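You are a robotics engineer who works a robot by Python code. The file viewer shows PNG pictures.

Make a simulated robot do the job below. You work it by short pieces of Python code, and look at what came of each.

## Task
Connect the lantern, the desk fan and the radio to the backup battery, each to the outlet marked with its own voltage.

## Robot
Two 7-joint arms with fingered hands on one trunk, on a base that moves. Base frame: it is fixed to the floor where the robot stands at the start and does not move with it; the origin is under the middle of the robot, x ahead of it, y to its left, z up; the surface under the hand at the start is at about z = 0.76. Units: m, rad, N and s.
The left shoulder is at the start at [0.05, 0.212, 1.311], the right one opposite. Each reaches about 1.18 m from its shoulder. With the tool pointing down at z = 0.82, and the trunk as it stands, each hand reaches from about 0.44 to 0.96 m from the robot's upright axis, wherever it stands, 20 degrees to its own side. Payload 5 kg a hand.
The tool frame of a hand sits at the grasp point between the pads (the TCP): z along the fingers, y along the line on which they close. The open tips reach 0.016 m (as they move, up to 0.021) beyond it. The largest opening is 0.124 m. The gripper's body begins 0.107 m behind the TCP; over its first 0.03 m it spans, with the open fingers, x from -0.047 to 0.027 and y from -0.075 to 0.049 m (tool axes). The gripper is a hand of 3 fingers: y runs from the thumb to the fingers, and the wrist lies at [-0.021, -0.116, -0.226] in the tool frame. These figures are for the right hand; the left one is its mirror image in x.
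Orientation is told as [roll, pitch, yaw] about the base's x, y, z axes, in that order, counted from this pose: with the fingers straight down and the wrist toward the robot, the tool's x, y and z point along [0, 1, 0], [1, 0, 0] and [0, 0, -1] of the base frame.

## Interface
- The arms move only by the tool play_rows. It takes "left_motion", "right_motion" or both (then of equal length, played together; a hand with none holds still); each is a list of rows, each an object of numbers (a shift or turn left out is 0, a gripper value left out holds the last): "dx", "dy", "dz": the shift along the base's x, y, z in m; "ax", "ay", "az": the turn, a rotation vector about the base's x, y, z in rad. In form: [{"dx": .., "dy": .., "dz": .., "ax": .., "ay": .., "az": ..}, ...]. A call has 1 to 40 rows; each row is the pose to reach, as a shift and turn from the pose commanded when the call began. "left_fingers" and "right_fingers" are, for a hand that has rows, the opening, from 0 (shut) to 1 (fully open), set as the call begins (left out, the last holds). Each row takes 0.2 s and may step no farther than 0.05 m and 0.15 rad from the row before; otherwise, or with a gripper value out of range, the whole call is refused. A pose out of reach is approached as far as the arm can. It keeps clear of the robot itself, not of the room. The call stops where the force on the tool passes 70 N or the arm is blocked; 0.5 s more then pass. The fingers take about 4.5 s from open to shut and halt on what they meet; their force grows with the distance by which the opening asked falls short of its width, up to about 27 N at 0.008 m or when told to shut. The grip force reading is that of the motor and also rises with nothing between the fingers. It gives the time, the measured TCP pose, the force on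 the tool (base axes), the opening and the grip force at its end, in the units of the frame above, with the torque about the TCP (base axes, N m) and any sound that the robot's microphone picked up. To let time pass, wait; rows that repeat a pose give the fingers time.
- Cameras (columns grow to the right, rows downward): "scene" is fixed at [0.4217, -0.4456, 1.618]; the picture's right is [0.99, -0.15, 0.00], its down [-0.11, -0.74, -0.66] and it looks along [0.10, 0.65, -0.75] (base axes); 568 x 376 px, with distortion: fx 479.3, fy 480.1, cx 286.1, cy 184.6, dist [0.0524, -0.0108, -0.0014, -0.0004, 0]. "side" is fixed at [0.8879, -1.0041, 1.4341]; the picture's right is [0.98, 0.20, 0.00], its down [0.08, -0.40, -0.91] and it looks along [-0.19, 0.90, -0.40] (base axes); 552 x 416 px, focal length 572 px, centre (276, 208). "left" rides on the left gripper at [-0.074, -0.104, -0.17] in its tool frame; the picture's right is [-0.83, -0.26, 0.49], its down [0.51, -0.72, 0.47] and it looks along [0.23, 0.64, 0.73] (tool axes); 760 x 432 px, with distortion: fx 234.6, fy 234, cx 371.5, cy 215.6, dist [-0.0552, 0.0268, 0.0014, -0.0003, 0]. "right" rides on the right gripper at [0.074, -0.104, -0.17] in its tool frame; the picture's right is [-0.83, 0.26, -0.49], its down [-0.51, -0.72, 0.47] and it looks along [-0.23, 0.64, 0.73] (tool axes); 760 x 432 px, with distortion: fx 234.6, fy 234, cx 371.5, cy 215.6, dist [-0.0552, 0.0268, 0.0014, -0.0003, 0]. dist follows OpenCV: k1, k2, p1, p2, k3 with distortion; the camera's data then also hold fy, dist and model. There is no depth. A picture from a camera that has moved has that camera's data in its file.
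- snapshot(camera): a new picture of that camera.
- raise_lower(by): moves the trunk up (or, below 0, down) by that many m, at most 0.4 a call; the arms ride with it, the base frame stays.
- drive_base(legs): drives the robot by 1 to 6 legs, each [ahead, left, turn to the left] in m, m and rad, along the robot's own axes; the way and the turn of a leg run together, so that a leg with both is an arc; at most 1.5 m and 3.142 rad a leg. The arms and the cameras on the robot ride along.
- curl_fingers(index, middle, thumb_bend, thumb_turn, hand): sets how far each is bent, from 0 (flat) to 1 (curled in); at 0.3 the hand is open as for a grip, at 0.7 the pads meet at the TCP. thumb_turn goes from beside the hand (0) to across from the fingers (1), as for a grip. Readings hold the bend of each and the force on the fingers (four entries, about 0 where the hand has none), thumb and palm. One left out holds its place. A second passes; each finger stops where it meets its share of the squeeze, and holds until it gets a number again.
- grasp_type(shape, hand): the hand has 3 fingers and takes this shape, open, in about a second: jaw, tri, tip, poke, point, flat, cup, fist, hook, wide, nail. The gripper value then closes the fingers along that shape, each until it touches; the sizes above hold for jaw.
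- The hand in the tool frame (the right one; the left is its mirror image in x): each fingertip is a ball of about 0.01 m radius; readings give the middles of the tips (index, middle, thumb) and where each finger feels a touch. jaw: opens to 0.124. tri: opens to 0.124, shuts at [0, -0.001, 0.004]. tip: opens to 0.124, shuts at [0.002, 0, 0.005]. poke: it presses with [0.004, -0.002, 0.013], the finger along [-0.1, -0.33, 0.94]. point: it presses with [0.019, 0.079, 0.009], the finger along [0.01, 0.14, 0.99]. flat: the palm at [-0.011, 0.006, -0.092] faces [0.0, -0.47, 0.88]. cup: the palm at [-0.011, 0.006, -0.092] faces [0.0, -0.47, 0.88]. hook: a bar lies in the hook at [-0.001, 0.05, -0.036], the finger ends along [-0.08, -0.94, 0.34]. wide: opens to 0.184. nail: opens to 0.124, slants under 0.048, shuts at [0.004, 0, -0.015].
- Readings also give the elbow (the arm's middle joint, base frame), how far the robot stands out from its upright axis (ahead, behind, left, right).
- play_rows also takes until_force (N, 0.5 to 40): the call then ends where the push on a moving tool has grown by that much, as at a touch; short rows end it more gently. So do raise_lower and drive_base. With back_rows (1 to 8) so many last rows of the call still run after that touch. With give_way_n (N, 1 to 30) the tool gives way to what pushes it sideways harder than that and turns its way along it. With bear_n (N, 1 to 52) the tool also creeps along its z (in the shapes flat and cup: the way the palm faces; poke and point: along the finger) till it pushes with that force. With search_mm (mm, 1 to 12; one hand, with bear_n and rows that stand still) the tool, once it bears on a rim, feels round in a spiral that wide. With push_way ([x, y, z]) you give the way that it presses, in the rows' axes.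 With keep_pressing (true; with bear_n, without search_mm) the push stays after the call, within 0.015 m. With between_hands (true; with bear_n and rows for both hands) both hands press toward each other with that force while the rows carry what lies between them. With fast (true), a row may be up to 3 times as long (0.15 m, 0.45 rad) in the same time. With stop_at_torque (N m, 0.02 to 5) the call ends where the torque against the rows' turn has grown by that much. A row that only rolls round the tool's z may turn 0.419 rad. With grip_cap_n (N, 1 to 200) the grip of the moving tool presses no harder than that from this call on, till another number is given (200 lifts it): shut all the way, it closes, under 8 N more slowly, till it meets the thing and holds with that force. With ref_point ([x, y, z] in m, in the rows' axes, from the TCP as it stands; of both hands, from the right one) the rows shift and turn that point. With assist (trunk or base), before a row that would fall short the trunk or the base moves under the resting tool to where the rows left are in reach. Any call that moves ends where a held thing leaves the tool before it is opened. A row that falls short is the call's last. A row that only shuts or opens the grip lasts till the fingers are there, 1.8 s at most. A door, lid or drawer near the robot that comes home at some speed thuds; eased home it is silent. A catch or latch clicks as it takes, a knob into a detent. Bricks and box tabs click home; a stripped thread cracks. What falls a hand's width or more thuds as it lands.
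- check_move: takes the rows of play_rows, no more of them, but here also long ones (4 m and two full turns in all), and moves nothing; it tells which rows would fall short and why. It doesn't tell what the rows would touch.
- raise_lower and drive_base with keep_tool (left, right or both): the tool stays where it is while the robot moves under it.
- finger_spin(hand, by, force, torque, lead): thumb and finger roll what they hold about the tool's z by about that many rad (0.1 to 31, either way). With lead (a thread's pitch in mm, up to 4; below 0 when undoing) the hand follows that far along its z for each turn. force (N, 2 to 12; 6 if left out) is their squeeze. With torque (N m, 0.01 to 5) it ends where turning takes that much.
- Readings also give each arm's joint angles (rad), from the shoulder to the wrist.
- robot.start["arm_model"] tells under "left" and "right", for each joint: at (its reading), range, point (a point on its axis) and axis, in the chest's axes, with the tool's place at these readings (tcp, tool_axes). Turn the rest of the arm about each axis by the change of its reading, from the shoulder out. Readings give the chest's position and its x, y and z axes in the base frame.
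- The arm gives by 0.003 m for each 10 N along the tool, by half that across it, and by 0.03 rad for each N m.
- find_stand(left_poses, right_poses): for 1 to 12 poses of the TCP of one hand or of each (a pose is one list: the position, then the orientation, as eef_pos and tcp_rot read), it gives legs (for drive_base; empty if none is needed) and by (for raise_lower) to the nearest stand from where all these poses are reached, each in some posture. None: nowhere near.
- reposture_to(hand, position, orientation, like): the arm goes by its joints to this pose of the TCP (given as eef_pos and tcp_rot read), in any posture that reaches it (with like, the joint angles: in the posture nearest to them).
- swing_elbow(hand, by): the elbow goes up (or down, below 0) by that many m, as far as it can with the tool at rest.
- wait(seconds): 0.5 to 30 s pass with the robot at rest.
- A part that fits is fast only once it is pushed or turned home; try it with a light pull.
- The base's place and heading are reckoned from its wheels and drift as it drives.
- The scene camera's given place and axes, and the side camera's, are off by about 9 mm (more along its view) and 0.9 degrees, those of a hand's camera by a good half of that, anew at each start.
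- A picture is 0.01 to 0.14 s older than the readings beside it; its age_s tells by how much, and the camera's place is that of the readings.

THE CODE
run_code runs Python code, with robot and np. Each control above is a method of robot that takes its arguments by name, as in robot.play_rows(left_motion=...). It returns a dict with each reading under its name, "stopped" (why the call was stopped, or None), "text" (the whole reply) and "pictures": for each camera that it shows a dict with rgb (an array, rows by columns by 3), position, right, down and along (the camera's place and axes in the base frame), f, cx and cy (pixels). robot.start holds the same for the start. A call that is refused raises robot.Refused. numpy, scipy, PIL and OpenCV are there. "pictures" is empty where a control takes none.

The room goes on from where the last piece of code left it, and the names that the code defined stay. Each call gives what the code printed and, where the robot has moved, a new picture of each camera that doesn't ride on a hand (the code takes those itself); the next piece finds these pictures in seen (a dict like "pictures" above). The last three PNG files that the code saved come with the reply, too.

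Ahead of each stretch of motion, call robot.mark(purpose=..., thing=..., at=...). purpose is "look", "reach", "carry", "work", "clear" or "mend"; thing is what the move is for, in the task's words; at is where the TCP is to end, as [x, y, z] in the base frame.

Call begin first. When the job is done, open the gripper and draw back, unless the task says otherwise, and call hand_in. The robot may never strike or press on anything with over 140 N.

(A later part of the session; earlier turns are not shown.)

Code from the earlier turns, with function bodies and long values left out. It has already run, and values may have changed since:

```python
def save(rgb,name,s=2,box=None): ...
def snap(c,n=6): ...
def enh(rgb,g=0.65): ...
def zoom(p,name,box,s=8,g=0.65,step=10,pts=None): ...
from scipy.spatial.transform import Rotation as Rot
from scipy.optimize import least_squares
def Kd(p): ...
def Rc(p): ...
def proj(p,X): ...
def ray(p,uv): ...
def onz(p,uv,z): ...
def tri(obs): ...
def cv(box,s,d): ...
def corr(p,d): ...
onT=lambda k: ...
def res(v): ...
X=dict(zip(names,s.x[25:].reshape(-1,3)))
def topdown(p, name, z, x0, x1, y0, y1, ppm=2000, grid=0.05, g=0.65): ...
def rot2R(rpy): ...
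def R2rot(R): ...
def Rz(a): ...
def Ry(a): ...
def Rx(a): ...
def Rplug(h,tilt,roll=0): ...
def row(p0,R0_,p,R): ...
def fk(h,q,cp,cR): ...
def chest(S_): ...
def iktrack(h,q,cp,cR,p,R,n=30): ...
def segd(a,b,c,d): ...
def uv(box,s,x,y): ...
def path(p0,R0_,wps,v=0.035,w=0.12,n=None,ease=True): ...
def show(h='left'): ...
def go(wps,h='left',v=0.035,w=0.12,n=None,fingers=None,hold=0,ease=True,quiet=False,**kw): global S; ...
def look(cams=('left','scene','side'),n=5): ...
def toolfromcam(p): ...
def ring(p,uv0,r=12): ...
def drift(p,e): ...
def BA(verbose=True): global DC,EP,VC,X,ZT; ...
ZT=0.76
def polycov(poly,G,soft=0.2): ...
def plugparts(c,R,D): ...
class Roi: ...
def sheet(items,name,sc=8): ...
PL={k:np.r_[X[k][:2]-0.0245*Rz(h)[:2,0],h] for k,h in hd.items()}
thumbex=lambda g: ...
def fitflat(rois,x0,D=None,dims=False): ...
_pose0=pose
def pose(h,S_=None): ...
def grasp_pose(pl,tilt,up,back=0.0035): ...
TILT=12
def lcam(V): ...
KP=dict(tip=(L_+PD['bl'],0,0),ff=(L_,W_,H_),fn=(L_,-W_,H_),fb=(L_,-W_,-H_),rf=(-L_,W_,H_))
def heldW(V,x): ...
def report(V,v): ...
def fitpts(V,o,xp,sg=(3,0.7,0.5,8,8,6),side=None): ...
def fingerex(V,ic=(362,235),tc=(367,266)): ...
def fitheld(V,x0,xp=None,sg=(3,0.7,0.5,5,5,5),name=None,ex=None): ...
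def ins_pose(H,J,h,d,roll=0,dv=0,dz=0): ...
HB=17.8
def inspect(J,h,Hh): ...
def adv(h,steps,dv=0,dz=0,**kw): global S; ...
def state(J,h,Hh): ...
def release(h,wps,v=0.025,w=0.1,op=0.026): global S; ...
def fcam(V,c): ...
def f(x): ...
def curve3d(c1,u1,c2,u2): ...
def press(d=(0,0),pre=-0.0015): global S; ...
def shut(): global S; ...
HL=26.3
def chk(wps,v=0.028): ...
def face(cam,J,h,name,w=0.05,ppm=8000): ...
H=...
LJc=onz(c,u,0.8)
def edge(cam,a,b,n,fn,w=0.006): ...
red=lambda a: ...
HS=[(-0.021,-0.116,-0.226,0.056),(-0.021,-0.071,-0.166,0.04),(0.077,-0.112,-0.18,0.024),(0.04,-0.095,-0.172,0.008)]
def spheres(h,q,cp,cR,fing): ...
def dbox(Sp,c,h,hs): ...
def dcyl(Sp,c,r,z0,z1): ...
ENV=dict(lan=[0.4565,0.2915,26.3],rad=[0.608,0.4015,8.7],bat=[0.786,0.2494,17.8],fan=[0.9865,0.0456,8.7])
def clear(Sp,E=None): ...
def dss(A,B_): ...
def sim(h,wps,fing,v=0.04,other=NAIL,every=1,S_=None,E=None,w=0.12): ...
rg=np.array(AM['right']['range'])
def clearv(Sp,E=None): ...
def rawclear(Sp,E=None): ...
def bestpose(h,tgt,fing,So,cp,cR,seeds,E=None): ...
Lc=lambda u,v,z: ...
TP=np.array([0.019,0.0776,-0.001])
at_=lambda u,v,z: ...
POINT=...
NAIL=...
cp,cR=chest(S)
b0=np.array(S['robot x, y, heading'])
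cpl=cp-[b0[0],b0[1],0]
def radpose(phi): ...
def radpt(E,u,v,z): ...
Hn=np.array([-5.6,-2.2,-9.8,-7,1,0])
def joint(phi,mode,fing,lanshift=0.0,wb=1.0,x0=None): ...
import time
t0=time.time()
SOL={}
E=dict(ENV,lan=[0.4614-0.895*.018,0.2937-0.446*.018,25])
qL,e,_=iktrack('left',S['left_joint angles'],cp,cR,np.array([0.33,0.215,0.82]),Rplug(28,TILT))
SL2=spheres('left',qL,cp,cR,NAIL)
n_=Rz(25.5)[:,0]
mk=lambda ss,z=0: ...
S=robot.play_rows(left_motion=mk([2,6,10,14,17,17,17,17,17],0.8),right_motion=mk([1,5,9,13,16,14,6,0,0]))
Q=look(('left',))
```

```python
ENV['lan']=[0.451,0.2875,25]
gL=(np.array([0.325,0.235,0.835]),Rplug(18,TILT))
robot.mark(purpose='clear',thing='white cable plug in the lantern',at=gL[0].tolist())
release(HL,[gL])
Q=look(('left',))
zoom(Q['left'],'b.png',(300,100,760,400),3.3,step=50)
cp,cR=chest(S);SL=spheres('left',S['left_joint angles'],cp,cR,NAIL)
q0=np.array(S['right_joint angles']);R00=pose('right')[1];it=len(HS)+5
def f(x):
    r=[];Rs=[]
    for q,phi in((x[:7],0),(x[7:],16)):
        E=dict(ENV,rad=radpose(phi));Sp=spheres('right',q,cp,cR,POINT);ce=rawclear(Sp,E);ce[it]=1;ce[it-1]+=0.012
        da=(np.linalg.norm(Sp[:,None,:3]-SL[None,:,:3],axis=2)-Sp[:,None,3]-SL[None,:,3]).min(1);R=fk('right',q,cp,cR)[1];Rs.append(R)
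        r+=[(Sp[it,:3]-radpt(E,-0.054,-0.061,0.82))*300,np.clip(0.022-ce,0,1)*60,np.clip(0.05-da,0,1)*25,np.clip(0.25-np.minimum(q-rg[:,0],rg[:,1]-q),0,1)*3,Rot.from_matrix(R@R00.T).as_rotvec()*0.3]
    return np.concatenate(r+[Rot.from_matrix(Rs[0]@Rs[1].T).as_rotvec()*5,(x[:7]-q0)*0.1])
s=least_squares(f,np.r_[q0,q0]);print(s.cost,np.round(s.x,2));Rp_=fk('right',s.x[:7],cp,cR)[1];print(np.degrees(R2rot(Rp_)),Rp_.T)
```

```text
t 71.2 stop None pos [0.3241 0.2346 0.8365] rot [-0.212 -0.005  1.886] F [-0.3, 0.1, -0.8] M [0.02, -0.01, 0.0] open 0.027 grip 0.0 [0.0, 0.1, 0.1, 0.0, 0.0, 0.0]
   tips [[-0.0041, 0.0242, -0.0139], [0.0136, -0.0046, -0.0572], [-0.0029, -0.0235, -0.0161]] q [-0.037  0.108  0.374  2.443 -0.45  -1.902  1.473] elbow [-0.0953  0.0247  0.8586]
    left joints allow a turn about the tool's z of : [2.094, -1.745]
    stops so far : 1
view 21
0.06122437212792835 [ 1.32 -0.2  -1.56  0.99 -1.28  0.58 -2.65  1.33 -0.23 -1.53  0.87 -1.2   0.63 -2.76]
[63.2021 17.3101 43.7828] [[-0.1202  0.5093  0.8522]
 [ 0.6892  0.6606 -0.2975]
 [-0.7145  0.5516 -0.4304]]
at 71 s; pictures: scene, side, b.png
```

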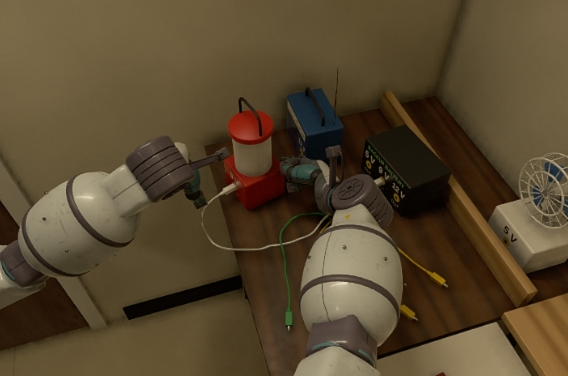

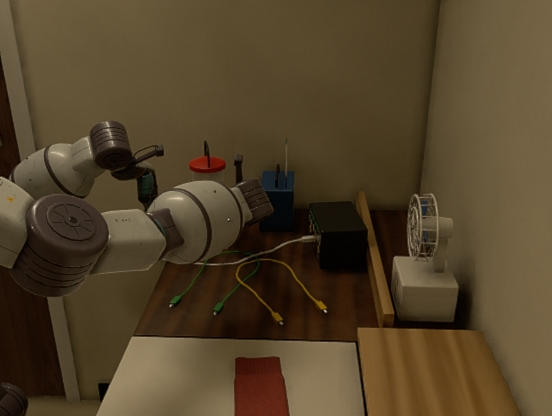

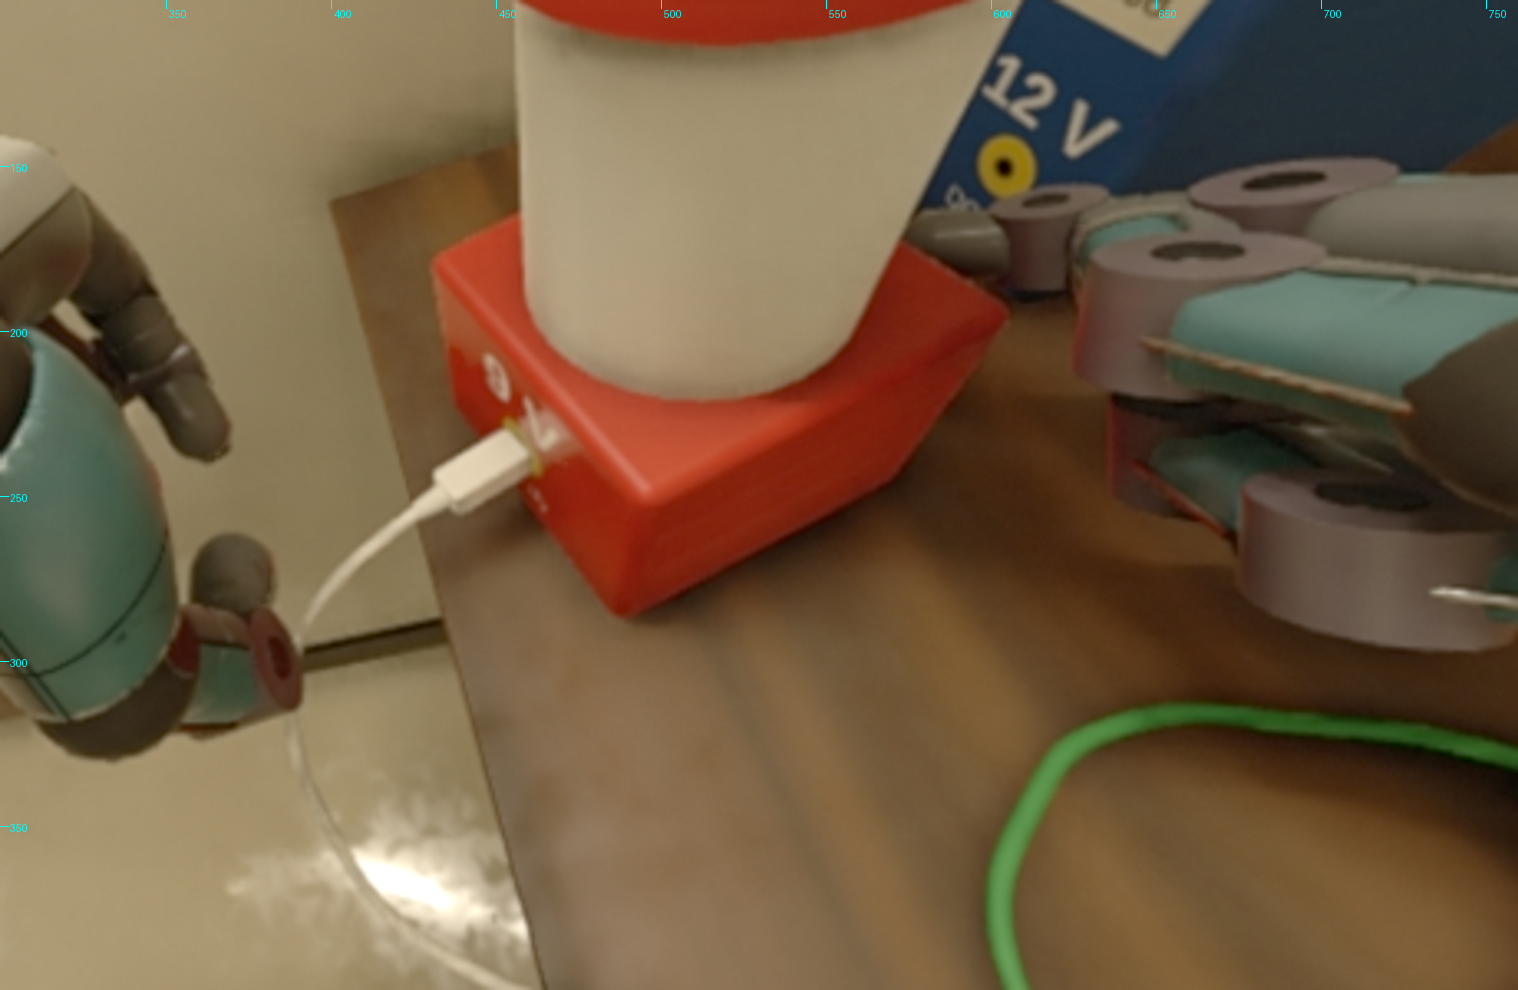

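```python
def f(x):
    r=[];Rs=[]
    for q,phi in((x[:7],0),(x[7:],16)):
        E=dict(ENV,rad=radpose(phi));Sp=spheres('right',q,cp,cR,POINT);ce=rawclear(Sp,E);ce[it]=1;ce[it-1]+=0.012
        da=(np.linalg.norm(Sp[:,None,:3]-SL[None,:,:3],axis=2)-Sp[:,None,3]-SL[None,:,3]).min(1);R=fk('right',q,cp,cR)[1];Rs.append(R)
        r+=[(Sp[it,:3]-radpt(E,-0.054,-0.061,0.82))*300,np.clip(0.022-ce,0,1)*60,np.clip(0.05-da,0,1)*25,np.clip(0.25-np.minimum(q-rg[:,0],rg[:,1]-q),0,1)*3,Rot.from_matrix(R@R00.T).as_rotvec()*0.3]
    return np.concatenate(r+[Rot.from_matrix(Rs[0]@Rs[1].T).as_rotvec()*5,(x[:7]-q0)*0.1,[20*np.clip(lim-(Rs[0]@[0,.22,.975])@Rz(8.7)[:,0],0,1)]])
for lim in(-0.2,0.0,0.15):
    s=least_squares(f,np.r_[q0,q0]);print(lim,s.cost,np.round(s.x,2));Rp_=fk('right',s.x[:7],cp,cR)[1];print(np.degrees(R2rot(Rp_)),Rp_@[0,.22,.975],np.degrees(Rot.from_matrix(Rp_@R00.T).magnitude()))
    Sp=spheres('right',s.x[:7],cp,cR,POINT);print(clear(Sp),dss(Sp,SL))
```

```text
-0.2 0.4569190169094019 [ 1.34 -0.19 -1.57  1.17 -2.04  0.63 -2.26  1.36 -0.21 -1.57  1.07 -1.9   0.58 -2.39]
[39.4011  5.6425 41.0482] [-0.2972  0.5618 -0.7714] 34.440730924943985
{'lan': (0.012, 14), 'rad': (-0.0, 17)} (0.044, (2, 2))
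0.0 0.2673533218052023 [ 1.43 -0.2  -1.9   1.01 -2.61 -0.15 -2.33  1.46 -0.23 -1.95  0.9  -2.62 -0.22 -2.25]
[  8.1465 -34.4857  76.7627] [ 0.0322  0.7401 -0.671 ] 84.35141815847933
{'lan': (0.019, 14), 'rad': (-0.0, 17), 'tab': (0.034, 19)} (0.137, (2, 15))
0.15 0.26738470743041926 [ 1.43 -0.2  -1.9   1.02 -2.61 -0.14 -2.34  1.46 -0.23 -1.95  0.91 -2.62 -0.22 -2.27]
[  7.4655 -34.5449  77.159 ] [ 0.0386  0.7393 -0.6715] 84.85766559283101
{'lan': (0.019, 14), 'rad': (-0.0, 17), 'tab': (0.035, 19)} (0.137, (2, 15))
at 71 s; pictures: none, as the robot has not moved
```

```python
Rp_=rot2R(np.radians([42,7,41]));tipat=lambda t,R:(np.array(t)-R@TP,R)
t0_=radpt(ENV,-0.058,-0.060,0.82)
wA_=[tipat((0.545,0.30,0.826),rot2R(np.radians([55,17,48]))),tipat(t0_,Rp_)]
wB_=[tipat(t0_+0.036*Rz(17)[:,0],Rp_)]
sim('right',wA_+wB_,POINT,v=0.015,w=0.09)
```

```text
0 [0.485 0.23  0.849] [ 1.32 -0.17 -1.48  1.02 -1.27  0.86 -2.64] e 0.000 elb [ 0.43 -0.35  1.05] {'lan': (0.01, 17), 'rad': (0.04, 16)} arm (0.128, (2, 2))
1 [0.49  0.231 0.844] [ 1.33 -0.16 -1.5   1.05 -1.31  0.81 -2.64] e 0.000 elb [ 0.44 -0.35  1.05] {'lan': (0.014, 20), 'rad': (0.038, 16)} arm (0.12, (2, 2))
2 [0.495 0.232 0.839] [ 1.34 -0.15 -1.53  1.08 -1.37  0.75 -2.62] e 0.000 elb [ 0.44 -0.36  1.06] {'lan': (0.015, 20), 'rad': (0.033, 17)} arm (0.109, (2, 2))
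3 [0.5   0.235 0.833] [ 1.36 -0.14 -1.57  1.11 -1.44  0.69 -2.58] e 0.000 elb [ 0.45 -0.36  1.06] {'lan': (0.016, 20), 'rad': (0.027, 17)} arm (0.097, (2, 2))
4 [0.502 0.242 0.827] [ 1.39 -0.14 -1.62  1.15 -1.54  0.6  -2.49] e 0.000 elb [ 0.45 -0.36  1.07] {'lan': (0.016, 20), 'rad': (0.02, 17)} arm (0.078, (2, 2))
5 [0.504 0.254 0.821] [ 1.43 -0.16 -1.69  1.17 -1.7   0.53 -2.33] e 0.000 elb [ 0.46 -0.35  1.09] {'lan': (0.01, 14), 'rad': (0.013, 17)} arm (0.057, (2, 2))
6 [0.507 0.267 0.817] [ 1.45 -0.19 -1.73  1.17 -1.85  0.5  -2.21] e 0.000 elb [ 0.46 -0.34  1.09] {'lan': (0.007, 14), 'rad': (0.006, 16), 'tab': (0.05, 17)} arm (0.046, (2, 2))
7 [0.512 0.274 0.816] [ 1.44 -0.21 -1.71  1.14 -1.87  0.51 -2.22] e 0.000 elb [ 0.46 -0.33  1.09] {'lan': (0.012, 14), 'rad': (-0.001, 16), 'tab': (0.049, 17)} arm (0.05, (2, 2))
8 [0.524 0.279 0.816] [ 1.42 -0.22 -1.68  1.09 -1.82  0.53 -2.29] e 0.000 elb [ 0.45 -0.33  1.09] {'lan': (0.022, 14), 'rad': (-0.011, 17), 'ant': (0.048, 16), 'tab': (0.049, 17)} arm (0.063, (2, 2))
9 [0.537 0.281 0.816] [ 1.41 -0.24 -1.65  1.05 -1.79  0.54 -2.36] e 0.000 elb [ 0.45 -0.32  1.09] {'lan': (0.034, 14), 'rad': (-0.025, 17), 'ant': (0.037, 16), 'tab': (0.049, 17)} arm (0.076, (2, 2))
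10 [0.544 0.282 0.816] [ 1.4  -0.24 -1.63  1.02 -1.77  0.55 -2.4 ] e 0.000 elb [ 0.44 -0.32  1.08] {'lan': (0.039, 13), 'rad': (-0.031, 17), 'ant': (0.032, 16), 'tab': (0.049, 17)} arm (0.083, (2, 2))
11 every row is in reach
at 71 s; pictures: scene, side
```

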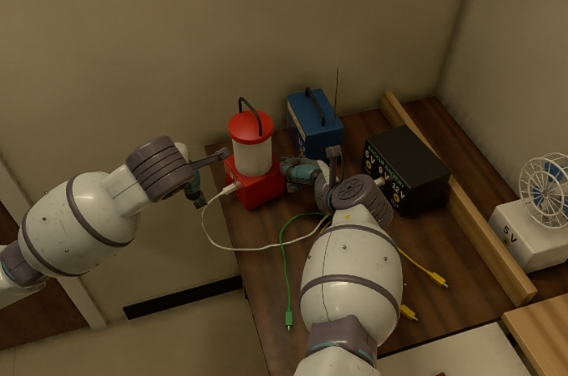

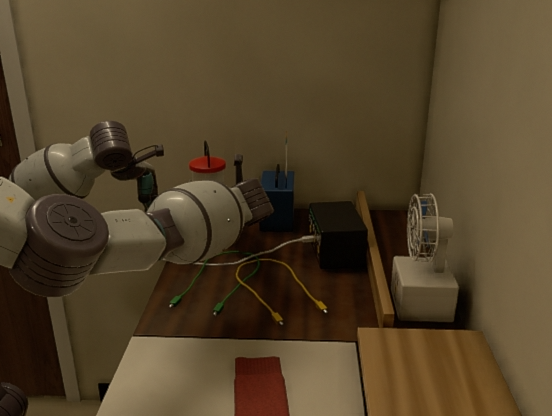

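```python
t0_=radpt(ENV,-0.059,-0.062,0.813)
wA_=[tipat((0.552,0.298,0.822),rot2R(np.radians([55,17,48]))),tipat(t0_,Rp_)]
wB_=[tipat(t0_+0.034*Rz(17)[:,0],Rp_)]
robot.mark(purpose='reach',thing='radio',at=wA_[-1][0].tolist())
go(wA_,h='right',v=0.015,w=0.1)
if S['stopped'] is None:
    robot.mark(purpose='work',thing='radio, turning its jack free',at=wB_[-1][0].tolist())
    go(wB_,h='right',v=0.005,until_force=14)
Q=look(('left','scene'))
zoom(Q['left'],'b.png',(460,20,760,280),4.5,step=50)
zoom(Q['scene'],'a.png',(200,60,400,220),7)
```

```text
t 73.2 stop None pos [0.5108 0.2677 0.8111] rot [0.737 0.118 0.709] F [2.7, -3.1, 2.8] M [0.07, 0.12, 0.04] open 0.119 grip 0.1 [3.1, 0.0, 0.1, 0.0, 5.6, 0.1]
   tips [[0.0195, 0.0747, 0.0015], [-0.0141, -0.0093, -0.0687], [0.0235, 0.0389, -0.0352]] q [ 1.354 -0.18  -1.614  1.164 -1.955  0.574 -2.251] elbow [ 0.4416 -0.346   1.0609]
    right_touch : [[0.0172, 0.0826, -0.0222], None, [0.0186, -0.002, -0.0315]]
    right joints allow a turn about the tool's z of : [1.047, -0.175]
    stops so far : 1
t 75.5 stop None pos [0.5374 0.2801 0.807 ] rot [0.726 0.12  0.721] F [-2.8, -1.6, -1.1] M [0.05, -0.09, -0.06] open 0.0002 grip 0.1 [2.7, 0.1, 0.0, 0.1, 0.0, 0.0]
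   tips [[0.0198, 0.078, 0.0], [-0.0141, -0.0093, -0.0687], [0.0229, 0.0366, -0.0326]] q [ 1.36  -0.237 -1.593  1.03  -1.833  0.579 -2.414] elbow [ 0.4374 -0.3177  1.0661]
    right_touch : [[0.0158, 0.0746, -0.0519], None, None]
    right joints allow a turn about the tool's z of : [0.873, -0.175]
    stops so far : 1
view 22
at 75 s; pictures: scene, side, b.png, a.png
```

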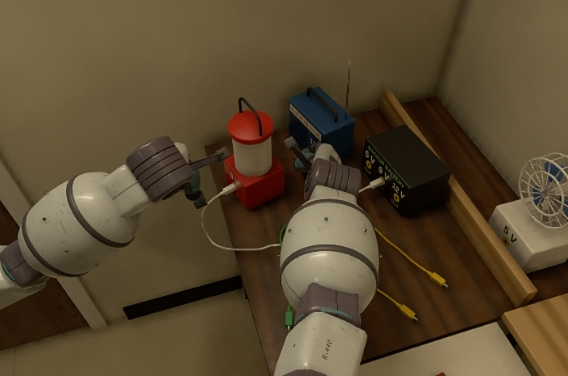

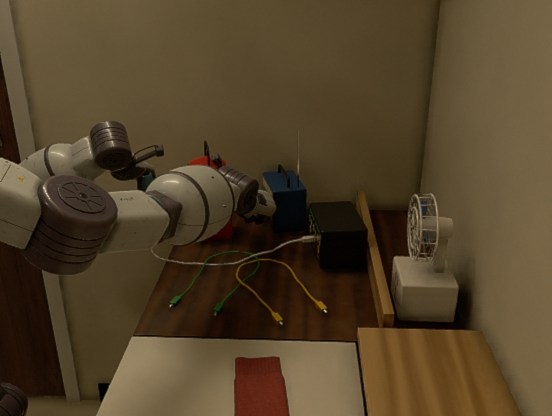

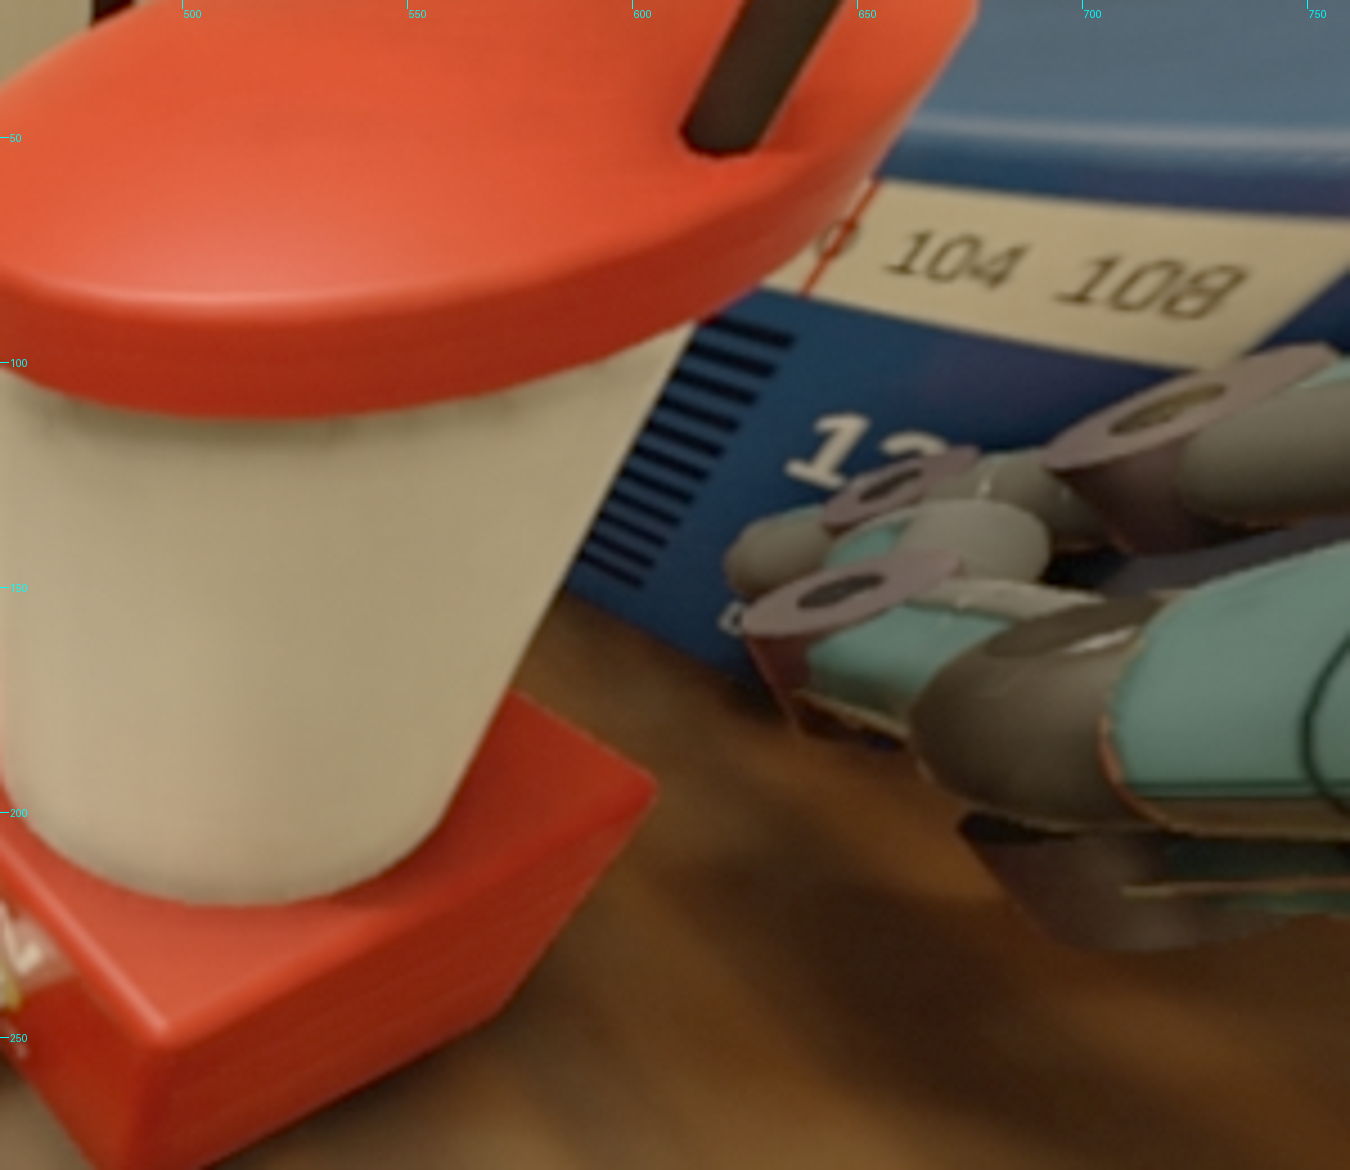

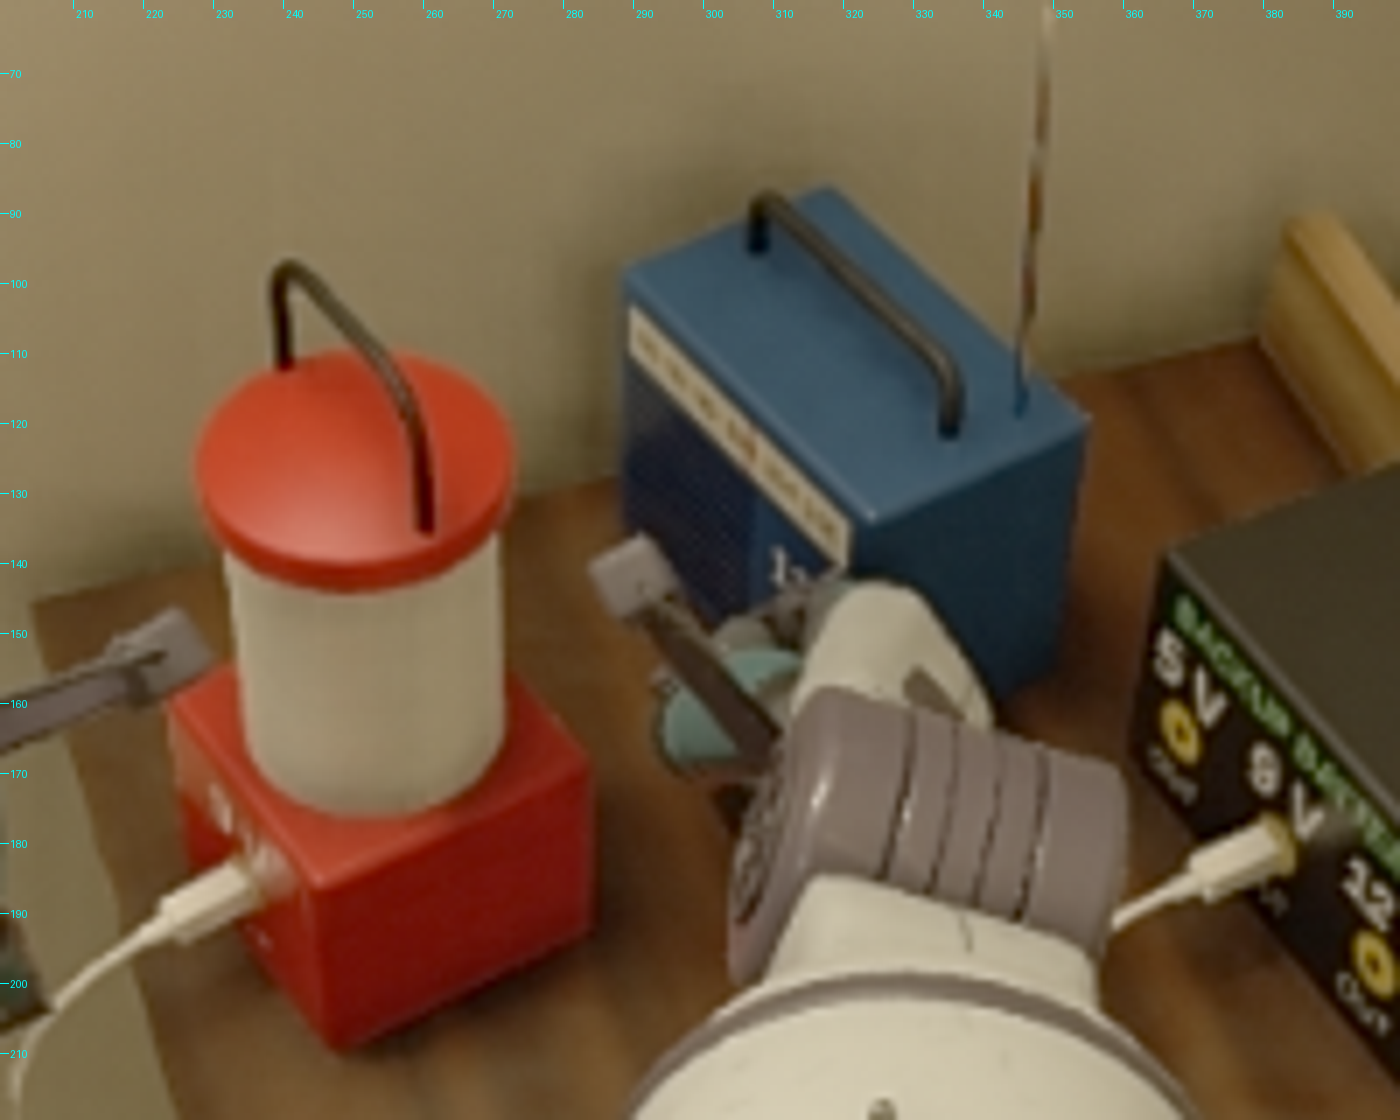

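```python
def fitbox(cam,o,c0):
    def f(x): return np.concatenate([proj(cam,np.r_[x[:2],0]+Rz(x[2]-c0[2])@(X[k]-np.r_[c0[:2],0]))[0]-u for k,u in o.items()])
    s=least_squares(f,np.array(c0,float),x_scale=[.001,.001,1]);print(s.x,'moved %.3f'%np.hypot(*(s.x[:2]-c0[:2])),np.round(s.fun,1));return list(s.x)
RAD0=[0.608,0.4015,8.7];LAN0=[0.4514,0.2885,26.3]
cs=fcam(Q,'scene')
ENV['rad']=fitbox(cs,cv((200,60),7,dict(rTff=(621,270),rTbf=(830,184),rTbn=(1091,419),rTfn=(866,522))),RAD0)
ENV['lan']=fitbox(cs,cv((200,60),7,dict(lTfn=(320,892),lTbn=(592,759),lBfn=(338,1056),lBbn=(592,928))),LAN0)
def radpose(phi): return list(ENV['rad'])
import inspect as _i
def joint(mode,fing,wb=1.0,xs=None,wroll=0.6):
    E=ENV
    J=radpt(E,-0.045,-0.0452,0.8);h=E['rad'][2];it=len(HS)+5
    def parts(x):
        Rb=Rz(np.degrees(x[2]));c=np.r_[x[:2],0]+Rb@cpl;R=Rb@cR
        return c,R,spheres('left',x[3:10],c,R,NAIL),spheres('right',x[10:17],c,R,fing)
    def f(x):
        c,R,A,B_=parts(x);p,Rt,_,_=fk('left',x[3:10],c,R);g=ins_pose(Hn,J,h,0.0,roll=np.degrees(x[17]))
        l=Rz(h).T@(B_[it,:3]-radpt(E,0,0,0))
        lo,hi=dict(top=([0.014,-0.062,0.888],[0.033,0.0,0.888]),topf=([-0.032,-0.062,0.888],[-0.016,0.0,0.888]),back=([0.054,-0.06,0.82],[0.054,-0.02,0.86]))[mode]
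        ce=rawclear(B_,E);ce[it]=1;ca=rawclear(A,E);ca[12:22]+=0.008
        da=(np.linalg.norm(B_[:,None,:3]-A[None,:,:3],axis=2)-B_[:,None,3]-A[None,:,3]).min(1)
        q=x[3:17];rr=np.vstack([rg,rg]);edge_=(np.r_[x[:2],0]-[0.3425,0.4465,0])@Rz(8.7)[:,0]
        return np.r_[(p-g[0])*300,Rot.from_matrix(Rt@g[1].T).as_rotvec()*40,(l-np.clip(l,lo,hi))*300,np.clip(0.02-ce,0,1)*60,np.clip(0.03-ca,0,1)*60,np.clip(0.06-da,0,1)*25,np.clip(0.25-np.minimum(q-rr[:,0],rr[:,1]-q),0,1)*4,np.clip(0.55-q[[3,10]],0,1)*4,(x[:3]-b0)*[2,2,0.8]*wb,x[17]*wroll,(q-xs[3:17])*0.08]
    s=least_squares(f,xs,max_nfev=80);x=s.x;c,R,A,B_=parts(x);p,Rt,_,_=fk('right',x[10:17],c,R)
    ce=rawclear(B_,E);ce[it]=1
    print(mode,'cost %.2f'%s.cost,'base',np.round(x[:3],2),'roll %.0f'%np.degrees(x[17]),'qL',np.round(x[3:10],2),'qR',np.round(x[10:17],2),'\n     R',np.round(p,3),np.round(np.degrees(R2rot(Rt))),'tip',np.round(Rz(h).T@(B_[it,:3]-radpt(E,0,0,0)),3),'envR %.3f'%ce.min(),ce.argmin(),'envL',clear(A,E),dss(A,B_))
    return x
POINT[2]=(0.021,0.006,-0.04,0.015)
for mode in('top','topf','back'):
    for wb in(100,0.7):
        SOL[mode,wb]=joint(mode,POINT,wb,np.r_[b0+[0,0,0.25*(wb<5)],0.6,0.15,0.1,1.55,-1.0,-1.77,1.7,1.6,-0.25,-1.6,0.85,-1.75,0.7,-2.3,0.5])
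```

```text
[ 0.6243  0.4054 23.2978] moved 0.017 [ 0.  -0.2  0.   0.  -0.8  0.4  0.7 -0.1]
[ 0.4501  0.2877 25.6208] moved 0.002 [ 0.  -0.  -0.2 -0.   0.3 -0.2 -0.1  0.3]
top cost 1.02 base [-0.   -0.25 -0.  ] roll 34 qL [ 0.53  0.18  0.14  1.54 -1.15 -1.77  1.71] qR [ 1.55 -0.38 -1.58  0.8  -1.67  0.74 -2.24] 
     R [0.618 0.31  0.899] [41. 17. 30.] tip [ 0.033 -0.062  0.888] envR 0.018 20 envL {'lan': (0.029, 8), 'rad': (0.017, 16), 'bat': (0.04, 2), 'tab': (0.014, 15)} (0.041, (7, 19))
top cost 0.42 base [ 0.01 -0.17  0.42] roll 10 qL [ 0.68 -0.16 -0.12  1.55 -0.99 -1.76  1.64] qR [ 1.83 -0.16 -1.76  0.96 -1.83  1.41 -2.4 ] 
     R [0.598 0.353 0.928] [-15.  27.  40.] tip [0.014 0.    0.888] envR 0.015 20 envL {'lan': (0.03, 10), 'rad': (0.017, 16), 'tab': (0.032, 16)} (0.057, (11, 14))
topf cost 1.92 base [-0.   -0.25 -0.  ] roll 34 qL [ 0.53  0.18  0.14  1.55 -1.15 -1.77  1.71] qR [ 1.62 -0.41 -1.59  0.77 -1.61  0.94 -2.77] 
     R [0.601 0.27  0.899] [23. 13. 52.] tip [-0.016 -0.062  0.889] envR 0.017 16 envL {'lan': (0.028, 8), 'rad': (0.017, 16), 'bat': (0.041, 2), 'tab': (0.014, 15)} (0.031, (7, 19))
topf cost 0.53 base [ 0.03 -0.18  0.39] roll 27 qL [ 0.63 -0.1  -0.19  1.5  -1.21 -1.76  1.69] qR [ 1.84 -0.16 -1.76  1.03 -1.73  1.38 -2.41] 
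     R [0.577 0.339 0.93 ] [-9. 30. 46.] tip [-0.016  0.     0.888] envR 0.011 16 envL {'lan': (0.03, 10), 'rad': (0.017, 16), 'tab': (0.019, 15)} (0.054, (19, 17))
back cost 1.87 base [-0.   -0.25 -0.  ] roll 36 qL [ 0.53  0.23  0.07  1.53 -1.12 -1.82  1.74] qR [ 1.52 -0.46 -1.58  0.62 -1.66  0.71 -2.46] 
     R [0.639 0.316 0.866] [36. 12. 32.] tip [ 0.054 -0.061  0.861] envR 0.009 20 envL {'lan': (0.028, 8), 'rad': (0.017, 16), 'bat': (0.037, 2), 'tab': (0.012, 15)} (0.05, (2, 6))
back cost 0.43 base [ 0.09 -0.25  0.26] roll 26 qL [ 0.49  0.09 -0.03  1.72 -1.06 -1.76  1.64] qR [ 1.66 -0.14 -1.66  0.97 -1.64  0.89 -2.75] 
     R [0.677 0.295 0.871] [17. 12. 62.] tip [ 0.054 -0.06   0.86 ] envR 0.013 20 envL {'lan': (0.03, 10), 'rad': (0.017, 16), 'tab': (0.02, 15)} (0.06, (2, 13))
at 75 s; pictures: none, as the robot has not moved
```

```python
print('knee hub',tri([(VC[0],uv((0,0),2.5,281,899)),(VC[1],uv((0,0),2.5,126,888))]))
print(onz(VC[0],uv((0,0),2.5,334,850),0.6))
TT=[('yA',grasp_pose(PL['yA']+[0,0,5],TILT,0)),('rad',ins_pose(Hn,radpt(ENV,-0.045,-0.0452,0.8),23.3,0,roll=24)),('gA',grasp_pose(PL['gA']+[0,0,5],TILT,0)),('5V',ins_pose(Hn,X['J5'],HB,0)),('yB',grasp_pose(PL['yB']+[0,0,5],TILT,0)),('12V',ins_pose(Hn,X['J12'],HB,0,roll=10)),('gB',grasp_pose(PL['gB']+[0,0,5],TILT,0)),('fan',ins_pose(Hn,[0.78,0.02,0.8],8.7,0,roll=0))]
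for base in [(0.07,-0.25,0.3),(0.07,-0.31,0.36),(0.09,-0.33,0.36)]:
    Rb=Rz(np.degrees(base[2]));cpb=Rb@cpl+[base[0],base[1],0];cRb=Rb@cR
    q=[0.6,0.1,-0.1,1.6,-0.3,-1.4,1.0];print(base)
    for n_,(p,R) in TT:
        q,e,pts=iktrack('left',q,cpb,cRb,p,R,n=12)
        print('  ',n_,np.round(q,2),'err %.3f'%e,'elb',np.round(pts[3],2),clear(spheres('left',q,cpb,cRb,NAIL)))
    b00=b0.copy();b0=np.array(base)
    SOL['back',base]=joint('back',POINT,100,np.r_[b0,0.6,0.1,0.0,1.55,-1.0,-1.77,1.7,1.66,-0.15,-1.66,0.95,-1.65,0.9,-2.6,0.45]);b0=b00
```

```text
knee hub (array([0.0742, 0.0514, 0.4854]), array([ 0.4, -0.4, -0.6,  0.2]))
[0.1493 0.0369 0.6   ]
(0.07, -0.25, 0.3)
   yA [ 0.63 -0.01 -0.34  1.64 -0.24 -1.31  0.84] err 0.000 elb [ 0.22 -0.    0.86] {'tab': (-0.001, 21)}
   rad [ 0.56  0.02 -0.02  1.64 -1.08 -1.71  1.62] err 0.000 elb [0.18 0.02 0.85] {'lan': (0.031, 10), 'rad': (0.016, 16), 'tab': (0.021, 15)}
   gA [ 0.17  0.54 -0.47  2.27  0.26 -1.16  0.55] err 0.000 elb [-0.05  0.18  0.89] {'tab': (-0.001, 21)}
   5V [ 0.74 -0.02 -0.    1.54 -0.7  -1.76  1.59] err 0.000 elb [0.27 0.02 0.88] {'rad': (0.005, 19), 'ant': (0.035, 18), 'bat': (0.013, 15), 'tab': (0.034, 21)}
   yB [ 0.49  0.04 -0.47  1.84 -0.28 -1.39  0.94] err 0.000 elb [ 0.15 -0.    0.84] {'tab': (-0.001, 21)}
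   12V [ 0.75 -0.17 -0.13  1.44 -0.98 -1.78  1.7 ] err 0.000 elb [ 0.29 -0.05  0.89] {'bat': (0.016, 16), 'tab': (0.032, 16)}
   gB [ 0.38  0.41 -0.47  2.08  0.37 -1.21  0.38] err 0.000 elb [0.05 0.15 0.86] {'tab': (-0.001, 21)}
   fan [ 0.73 -0.24 -0.3   1.47 -0.81 -1.84  1.74] err 0.000 elb [ 0.29 -0.09  0.89] {'tab': (0.034, 21)}
back cost 0.36 base [ 0.07 -0.25  0.3 ] roll 29 qL [ 0.55  0.08 -0.1   1.61 -1.11 -1.76  1.67] qR [ 1.58 -0.19 -1.42  0.64 -1.24  1.15 -1.71] 
     R [0.661 0.351 0.928] [49. 69. 12.] tip [ 0.054 -0.06   0.86 ] envR 0.019 14 envL {'lan': (0.031, 8), 'rad': (0.017, 16), 'tab': (0.018, 15)} (0.054, (2, 8))
(0.07, -0.31, 0.36)
   yA [ 0.67  0.01 -0.33  1.59 -0.16 -1.27  0.78] err 0.000 elb [ 0.22 -0.03  0.87] {'tab': (-0.001, 21)}
   rad [ 0.62  0.05 -0.01  1.55 -1.04 -1.64  1.61] err 0.000 elb [ 0.19 -0.01  0.86] {'lan': (0.031, 10), 'rad': (0.016, 16), 'tab': (0.021, 15)}
   gA [ 0.22  0.59 -0.42  2.22  0.41 -1.12  0.46] err 0.000 elb [-0.06  0.14  0.9 ] {'tab': (-0.001, 21)}
   5V [ 0.81  0.02 -0.02  1.44 -0.64 -1.71  1.58] err 0.000 elb [0.27 0.   0.9 ] {'rad': (0.005, 19), 'ant': (0.035, 18), 'bat': (0.013, 15), 'tab': (0.034, 21)}
   yB [ 0.53  0.09 -0.46  1.82 -0.19 -1.36  0.89] err 0.000 elb [ 0.14 -0.03  0.85] {'tab': (-0.001, 21)}
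   12V [ 0.8  -0.11 -0.16  1.37 -0.89 -1.75  1.7 ] err 0.000 elb [ 0.29 -0.06  0.9 ] {'bat': (0.016, 16), 'tab': (0.032, 16)}
   gB [ 0.44  0.48 -0.49  2.02  0.49 -1.17  0.33] err 0.000 elb [0.04 0.13 0.88] {'tab': (-0.001, 21)}
   fan [ 0.76 -0.2  -0.3   1.44 -0.76 -1.8   1.7 ] err 0.000 elb [ 0.29 -0.12  0.9 ] {'tab': (0.034, 21)}
back cost 0.46 base [ 0.07 -0.31  0.36] roll 28 qL [ 0.62  0.12 -0.11  1.53 -1.03 -1.7   1.67] qR [ 1.71 -0.17 -1.75  0.79 -1.52  0.8  -2.75] 
     R [0.673 0.296 0.869] [17. 10. 59.] tip [ 0.054 -0.06   0.86 ] envR 0.012 20 envL {'lan': (0.031, 10), 'rad': (0.017, 16), 'tab': (0.019, 15)} (0.062, (2, 1))
(0.09, -0.33, 0.36)
   yA [ 0.64  0.05 -0.31  1.64 -0.13 -1.28  0.76] err 0.000 elb [ 0.22 -0.04  0.86] {'tab': (-0.001, 21)}
   rad [ 0.6   0.07  0.02  1.58 -1.02 -1.62  1.59] err 0.000 elb [ 0.2  -0.03  0.86] {'lan': (0.031, 10), 'rad': (0.016, 16), 'tab': (0.021, 15)}
   gA [ 0.17  0.65 -0.38  2.24  0.45 -1.08  0.45] err 0.000 elb [-0.07  0.14  0.92] {'tab': (-0.001, 21)}
   5V [ 0.78  0.06 -0.01  1.47 -0.61 -1.71  1.56] err 0.000 elb [ 0.27 -0.01  0.89] {'rad': (0.005, 19), 'ant': (0.035, 18), 'bat': (0.013, 15), 'tab': (0.034, 21)}
   yB [ 0.5   0.13 -0.44  1.86 -0.16 -1.36  0.88] err 0.000 elb [ 0.14 -0.03  0.84] {'tab': (-0.001, 21)}
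   12V [ 0.77 -0.07 -0.16  1.43 -0.87 -1.75  1.67] err 0.000 elb [ 0.29 -0.07  0.89] {'bat': (0.016, 16), 'tab': (0.032, 16)}
   gB [ 0.41  0.55 -0.47  2.05  0.53 -1.14  0.34] err 0.000 elb [0.04 0.13 0.9 ] {'tab': (-0.001, 21)}
   fan [ 0.72 -0.19 -0.27  1.51 -0.77 -1.8   1.66] err 0.000 elb [ 0.29 -0.14  0.89] {'tab': (0.034, 21)}
back cost 0.50 base [ 0.09 -0.33  0.36] roll 29 qL [ 0.6   0.14 -0.08  1.56 -1.02 -1.67  1.66] qR [ 1.59 -0.19 -1.5   0.81 -1.83  0.89 -2.63] 
     R [0.668 0.297 0.868] [19. 10. 55.] tip [ 0.054 -0.06   0.86 ] envR 0.012 20 envL {'lan': (0.031, 8), 'rad': (0.017, 16), 'tab': (0.018, 15)} (0.059, (2, 6))
at 75 s; pictures: none, as the robot has not moved
```

```python
def rowpose(p0,R0_,r): return p0+[r.get('dx',0),r.get('dy',0),r.get('dz',0)],Rot.from_rotvec([r.get('ax',0),r.get('ay',0),r.get('az',0)]).as_matrix()@R0_
def pad(L,Rw,dl=0,dr=0):
    L=[{}]*dl+L;Rw=[{}]*dr+Rw;n=max(len(L),len(Rw));return L+[L[-1]]*(n-len(L)),Rw+[Rw[-1]]*(n-len(Rw))
def sim2(L,Rw,fr=None,every=2):
    cp,cR=chest(S);q={h:np.array(S[h+'_joint angles']) for h in('left','right')};P_={h:_pose0(h) for h in q}
    for i,rr in enumerate(zip(L,Rw)):
        Sp={};e={}
        for h,r,fg in zip(q,rr,(NAIL,fr or POINT)):
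            q[h],e[h],_=iktrack(h,q[h],cp,cR,*rowpose(*P_[h],r),n=3);Sp[h]=spheres(h,q[h],cp,cR,fg)
        if i%every==0 or i==len(L)-1: print(i,'e %.3f %.3f'%(e['left'],e['right']),'L',clear(Sp['left']),'R',clear(Sp['right']),dss(Sp['left'],Sp['right']))
    print(np.round(q['left'],2),np.round(q['right'],2))
    t=robot.check_move(left_motion=L,right_motion=Rw)['text'];print(len(L),t.split('\n')[:-2]);return 'every row' in t
pr,Rr=pose('right');pl,Rl=pose('left')
Rw=path(pr,Rr,[(pr+[-0.002,-0.025,0.008],Rr),(pr+[0.01,-0.09,0.035],Rr),((0.60,-0.2,0.94),rot2R(np.radians([32,8,32]))),((0.57,-0.48,0.98),rot2R(np.radians([25,10,25])))],v=0.04)
g=grasp_pose(PL['yA']+[0,0,4],TILT,0.04,back=0.02)
L=path(pl,Rl,[((0.355,0.15,0.85),Rplug(8,TILT)),((0.45,0.09,0.855),Rplug(-8,TILT)),((0.68,0.03,0.84),Rplug(-40,TILT)),g],v=0.035)
L,Rw=pad(L,Rw,dl=11)
ok=sim2(L,Rw)
```

```text
0 e 0.000 0.000 L {} R {'lan': (0.021, 14), 'rad': (0.01, 16), 'tab': (0.045, 17)} (0.07, (2, 2))
2 e 0.000 0.000 L {} R {'rad': (0.048, 17)} (0.083, (2, 2))
4 e 0.000 0.000 L {} R {} (0.131, (2, 2))
6 e 0.000 0.000 L {} R {} (0.19, (2, 2))
8 e 0.000 0.000 L {} R {} (0.23, (2, 14))
10 e 0.000 0.000 L {} R {} (0.28, (2, 14))
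12 e 0.000 0.000 L {} R {} (0.302, (2, 14))
14 e 0.000 0.000 L {} R {} (0.301, (2, 14))
16 e 0.000 0.000 L {} R {} (0.303, (2, 14))
18 e 0.000 0.000 L {} R {} (0.316, (2, 17))
20 e 0.000 0.000 L {} R {} (0.343, (2, 17))
22 e 0.000 0.000 L {} R {} (0.335, (2, 17))
24 e 0.000 0.000 L {} R {} (0.322, (2, 17))
26 e 0.000 0.000 L {} R {} (0.314, (2, 17))
28 e 0.000 0.000 L {'tab': (0.04, 21)} R {} (0.313, (2, 17))
[ 0.63  0.05  0.01  1.71 -0.22 -1.37  0.74] [ 1.62  1.26 -1.5   2.07 -1.56  0.84 -2.67]
29 ['every row is in reach']
at 75 s; pictures: scene, side
```

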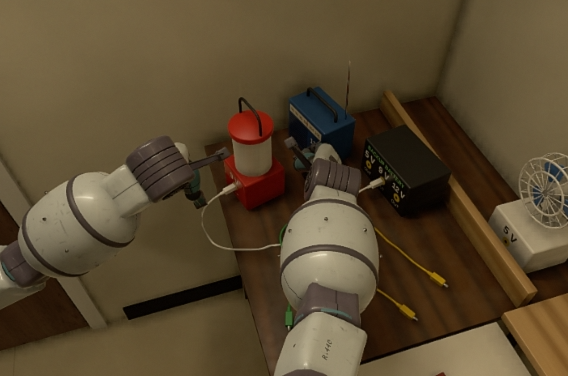

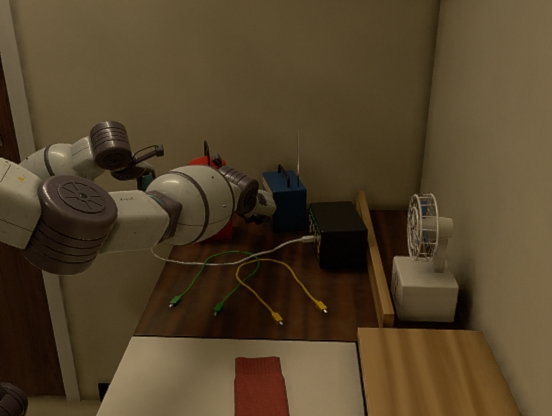

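```python
Rw=path(pr,Rr,[(pr+[-0.002,-0.025,0.008],Rr),(pr+[0.01,-0.09,0.035],Rr),((0.60,-0.2,0.93),rot2R(np.radians([32,8,32]))),((0.58,-0.46,0.96),rot2R(np.radians([25,10,25])))],v=0.04)
L=path(pl,Rl,[((0.355,0.15,0.85),Rplug(8,TILT)),((0.45,0.09,0.855),Rplug(-8,TILT)),((0.68,0.03,0.84),Rplug(-40,TILT)),g],v=0.035)
L,Rw=pad(L,Rw,dl=7)
if sim2(L,Rw,every=4):
    robot.mark(purpose='reach',thing='yellow cable plug for the radio',at=g[0].tolist())
    S=robot.play_rows(left_motion=L,right_motion=Rw,left_fingers=0.023/0.124);show();show('right')
    Q=look(('left','scene','side'))
    def plugpts(k): return [np.r_[PL[k][:2],ZT+.0045]+Rz(PL[k][2])@v for v in KP.values()]
    zoom(Q['left'],'a.png',(320,200,450,310),9,pts=proj(lcam(Q),plugpts('yA')))
    zoom(Q['left'],'b.png',(0,0,760,432),2,step=50)
```

```text
0 e 0.000 0.000 L {} R {'lan': (0.021, 14), 'rad': (0.01, 16), 'tab': (0.045, 17)} (0.07, (2, 2))
4 e 0.000 0.000 L {} R {} (0.133, (2, 2))
8 e 0.000 0.000 L {} R {} (0.212, (2, 14))
12 e 0.000 0.000 L {} R {} (0.203, (2, 14))
16 e 0.000 0.000 L {} R {} (0.237, (2, 17))
20 e 0.000 0.000 L {} R {} (0.306, (2, 17))
24 e 0.000 0.000 L {'tab': (0.04, 21)} R {} (0.293, (2, 17))
[ 0.63  0.05  0.01  1.71 -0.22 -1.37  0.74] [ 1.6   1.21 -1.52  2.04 -1.61  0.82 -2.63]
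25 ['every row is in reach']
t 81.0 stop None pos [0.7719 0.0094 0.7935] rot [-0.203  0.002  0.701] F [-0.6, 0.1, -0.3] M [-0.01, -0.01, 0.0] open 0.0227 grip 0.0 [0.0, 0.0, 0.0, 0.1, 0.0, 0.0]
   tips [[-0.0045, 0.0215, -0.0141], [0.0125, -0.0042, -0.057], [-0.0029, -0.0233, -0.0161]] q [ 0.654  0.234 -0.166  1.698 -0.098 -1.407  0.934] elbow [0.2272 0.0626 0.8724]
    left joints allow a turn about the tool's z of : [4.014, -2.967]
    right joints allow a turn about the tool's z of : [5.934, -0.175]
    stops so far : 1
t 81.0 stop None pos [ 0.5821 -0.4599  0.9606] rot [0.44  0.175 0.432] F [-0.5, -0.2, 0.1] M [-0.01, 0.03, 0.01] open 0.119 grip 0.0 [0.0, 0.0, 0.0, 0.1, 0.0, 0.0]
   tips [[0.0196, 0.0774, 0.0008], [-0.0141, -0.0093, -0.0687], [0.0229, 0.0366, -0.0326]] q [ 1.604  1.206 -1.511  2.035 -1.6    0.819 -2.634] elbow [ 0.2396 -0.9012  1.2471]
    left joints allow a turn about the tool's z of : [4.014, -2.967]
    right joints allow a turn about the tool's z of : [5.934, -0.175]
    stops so far : 1
view 23
at 81 s; pictures: scene, side, a.png, b.png
```

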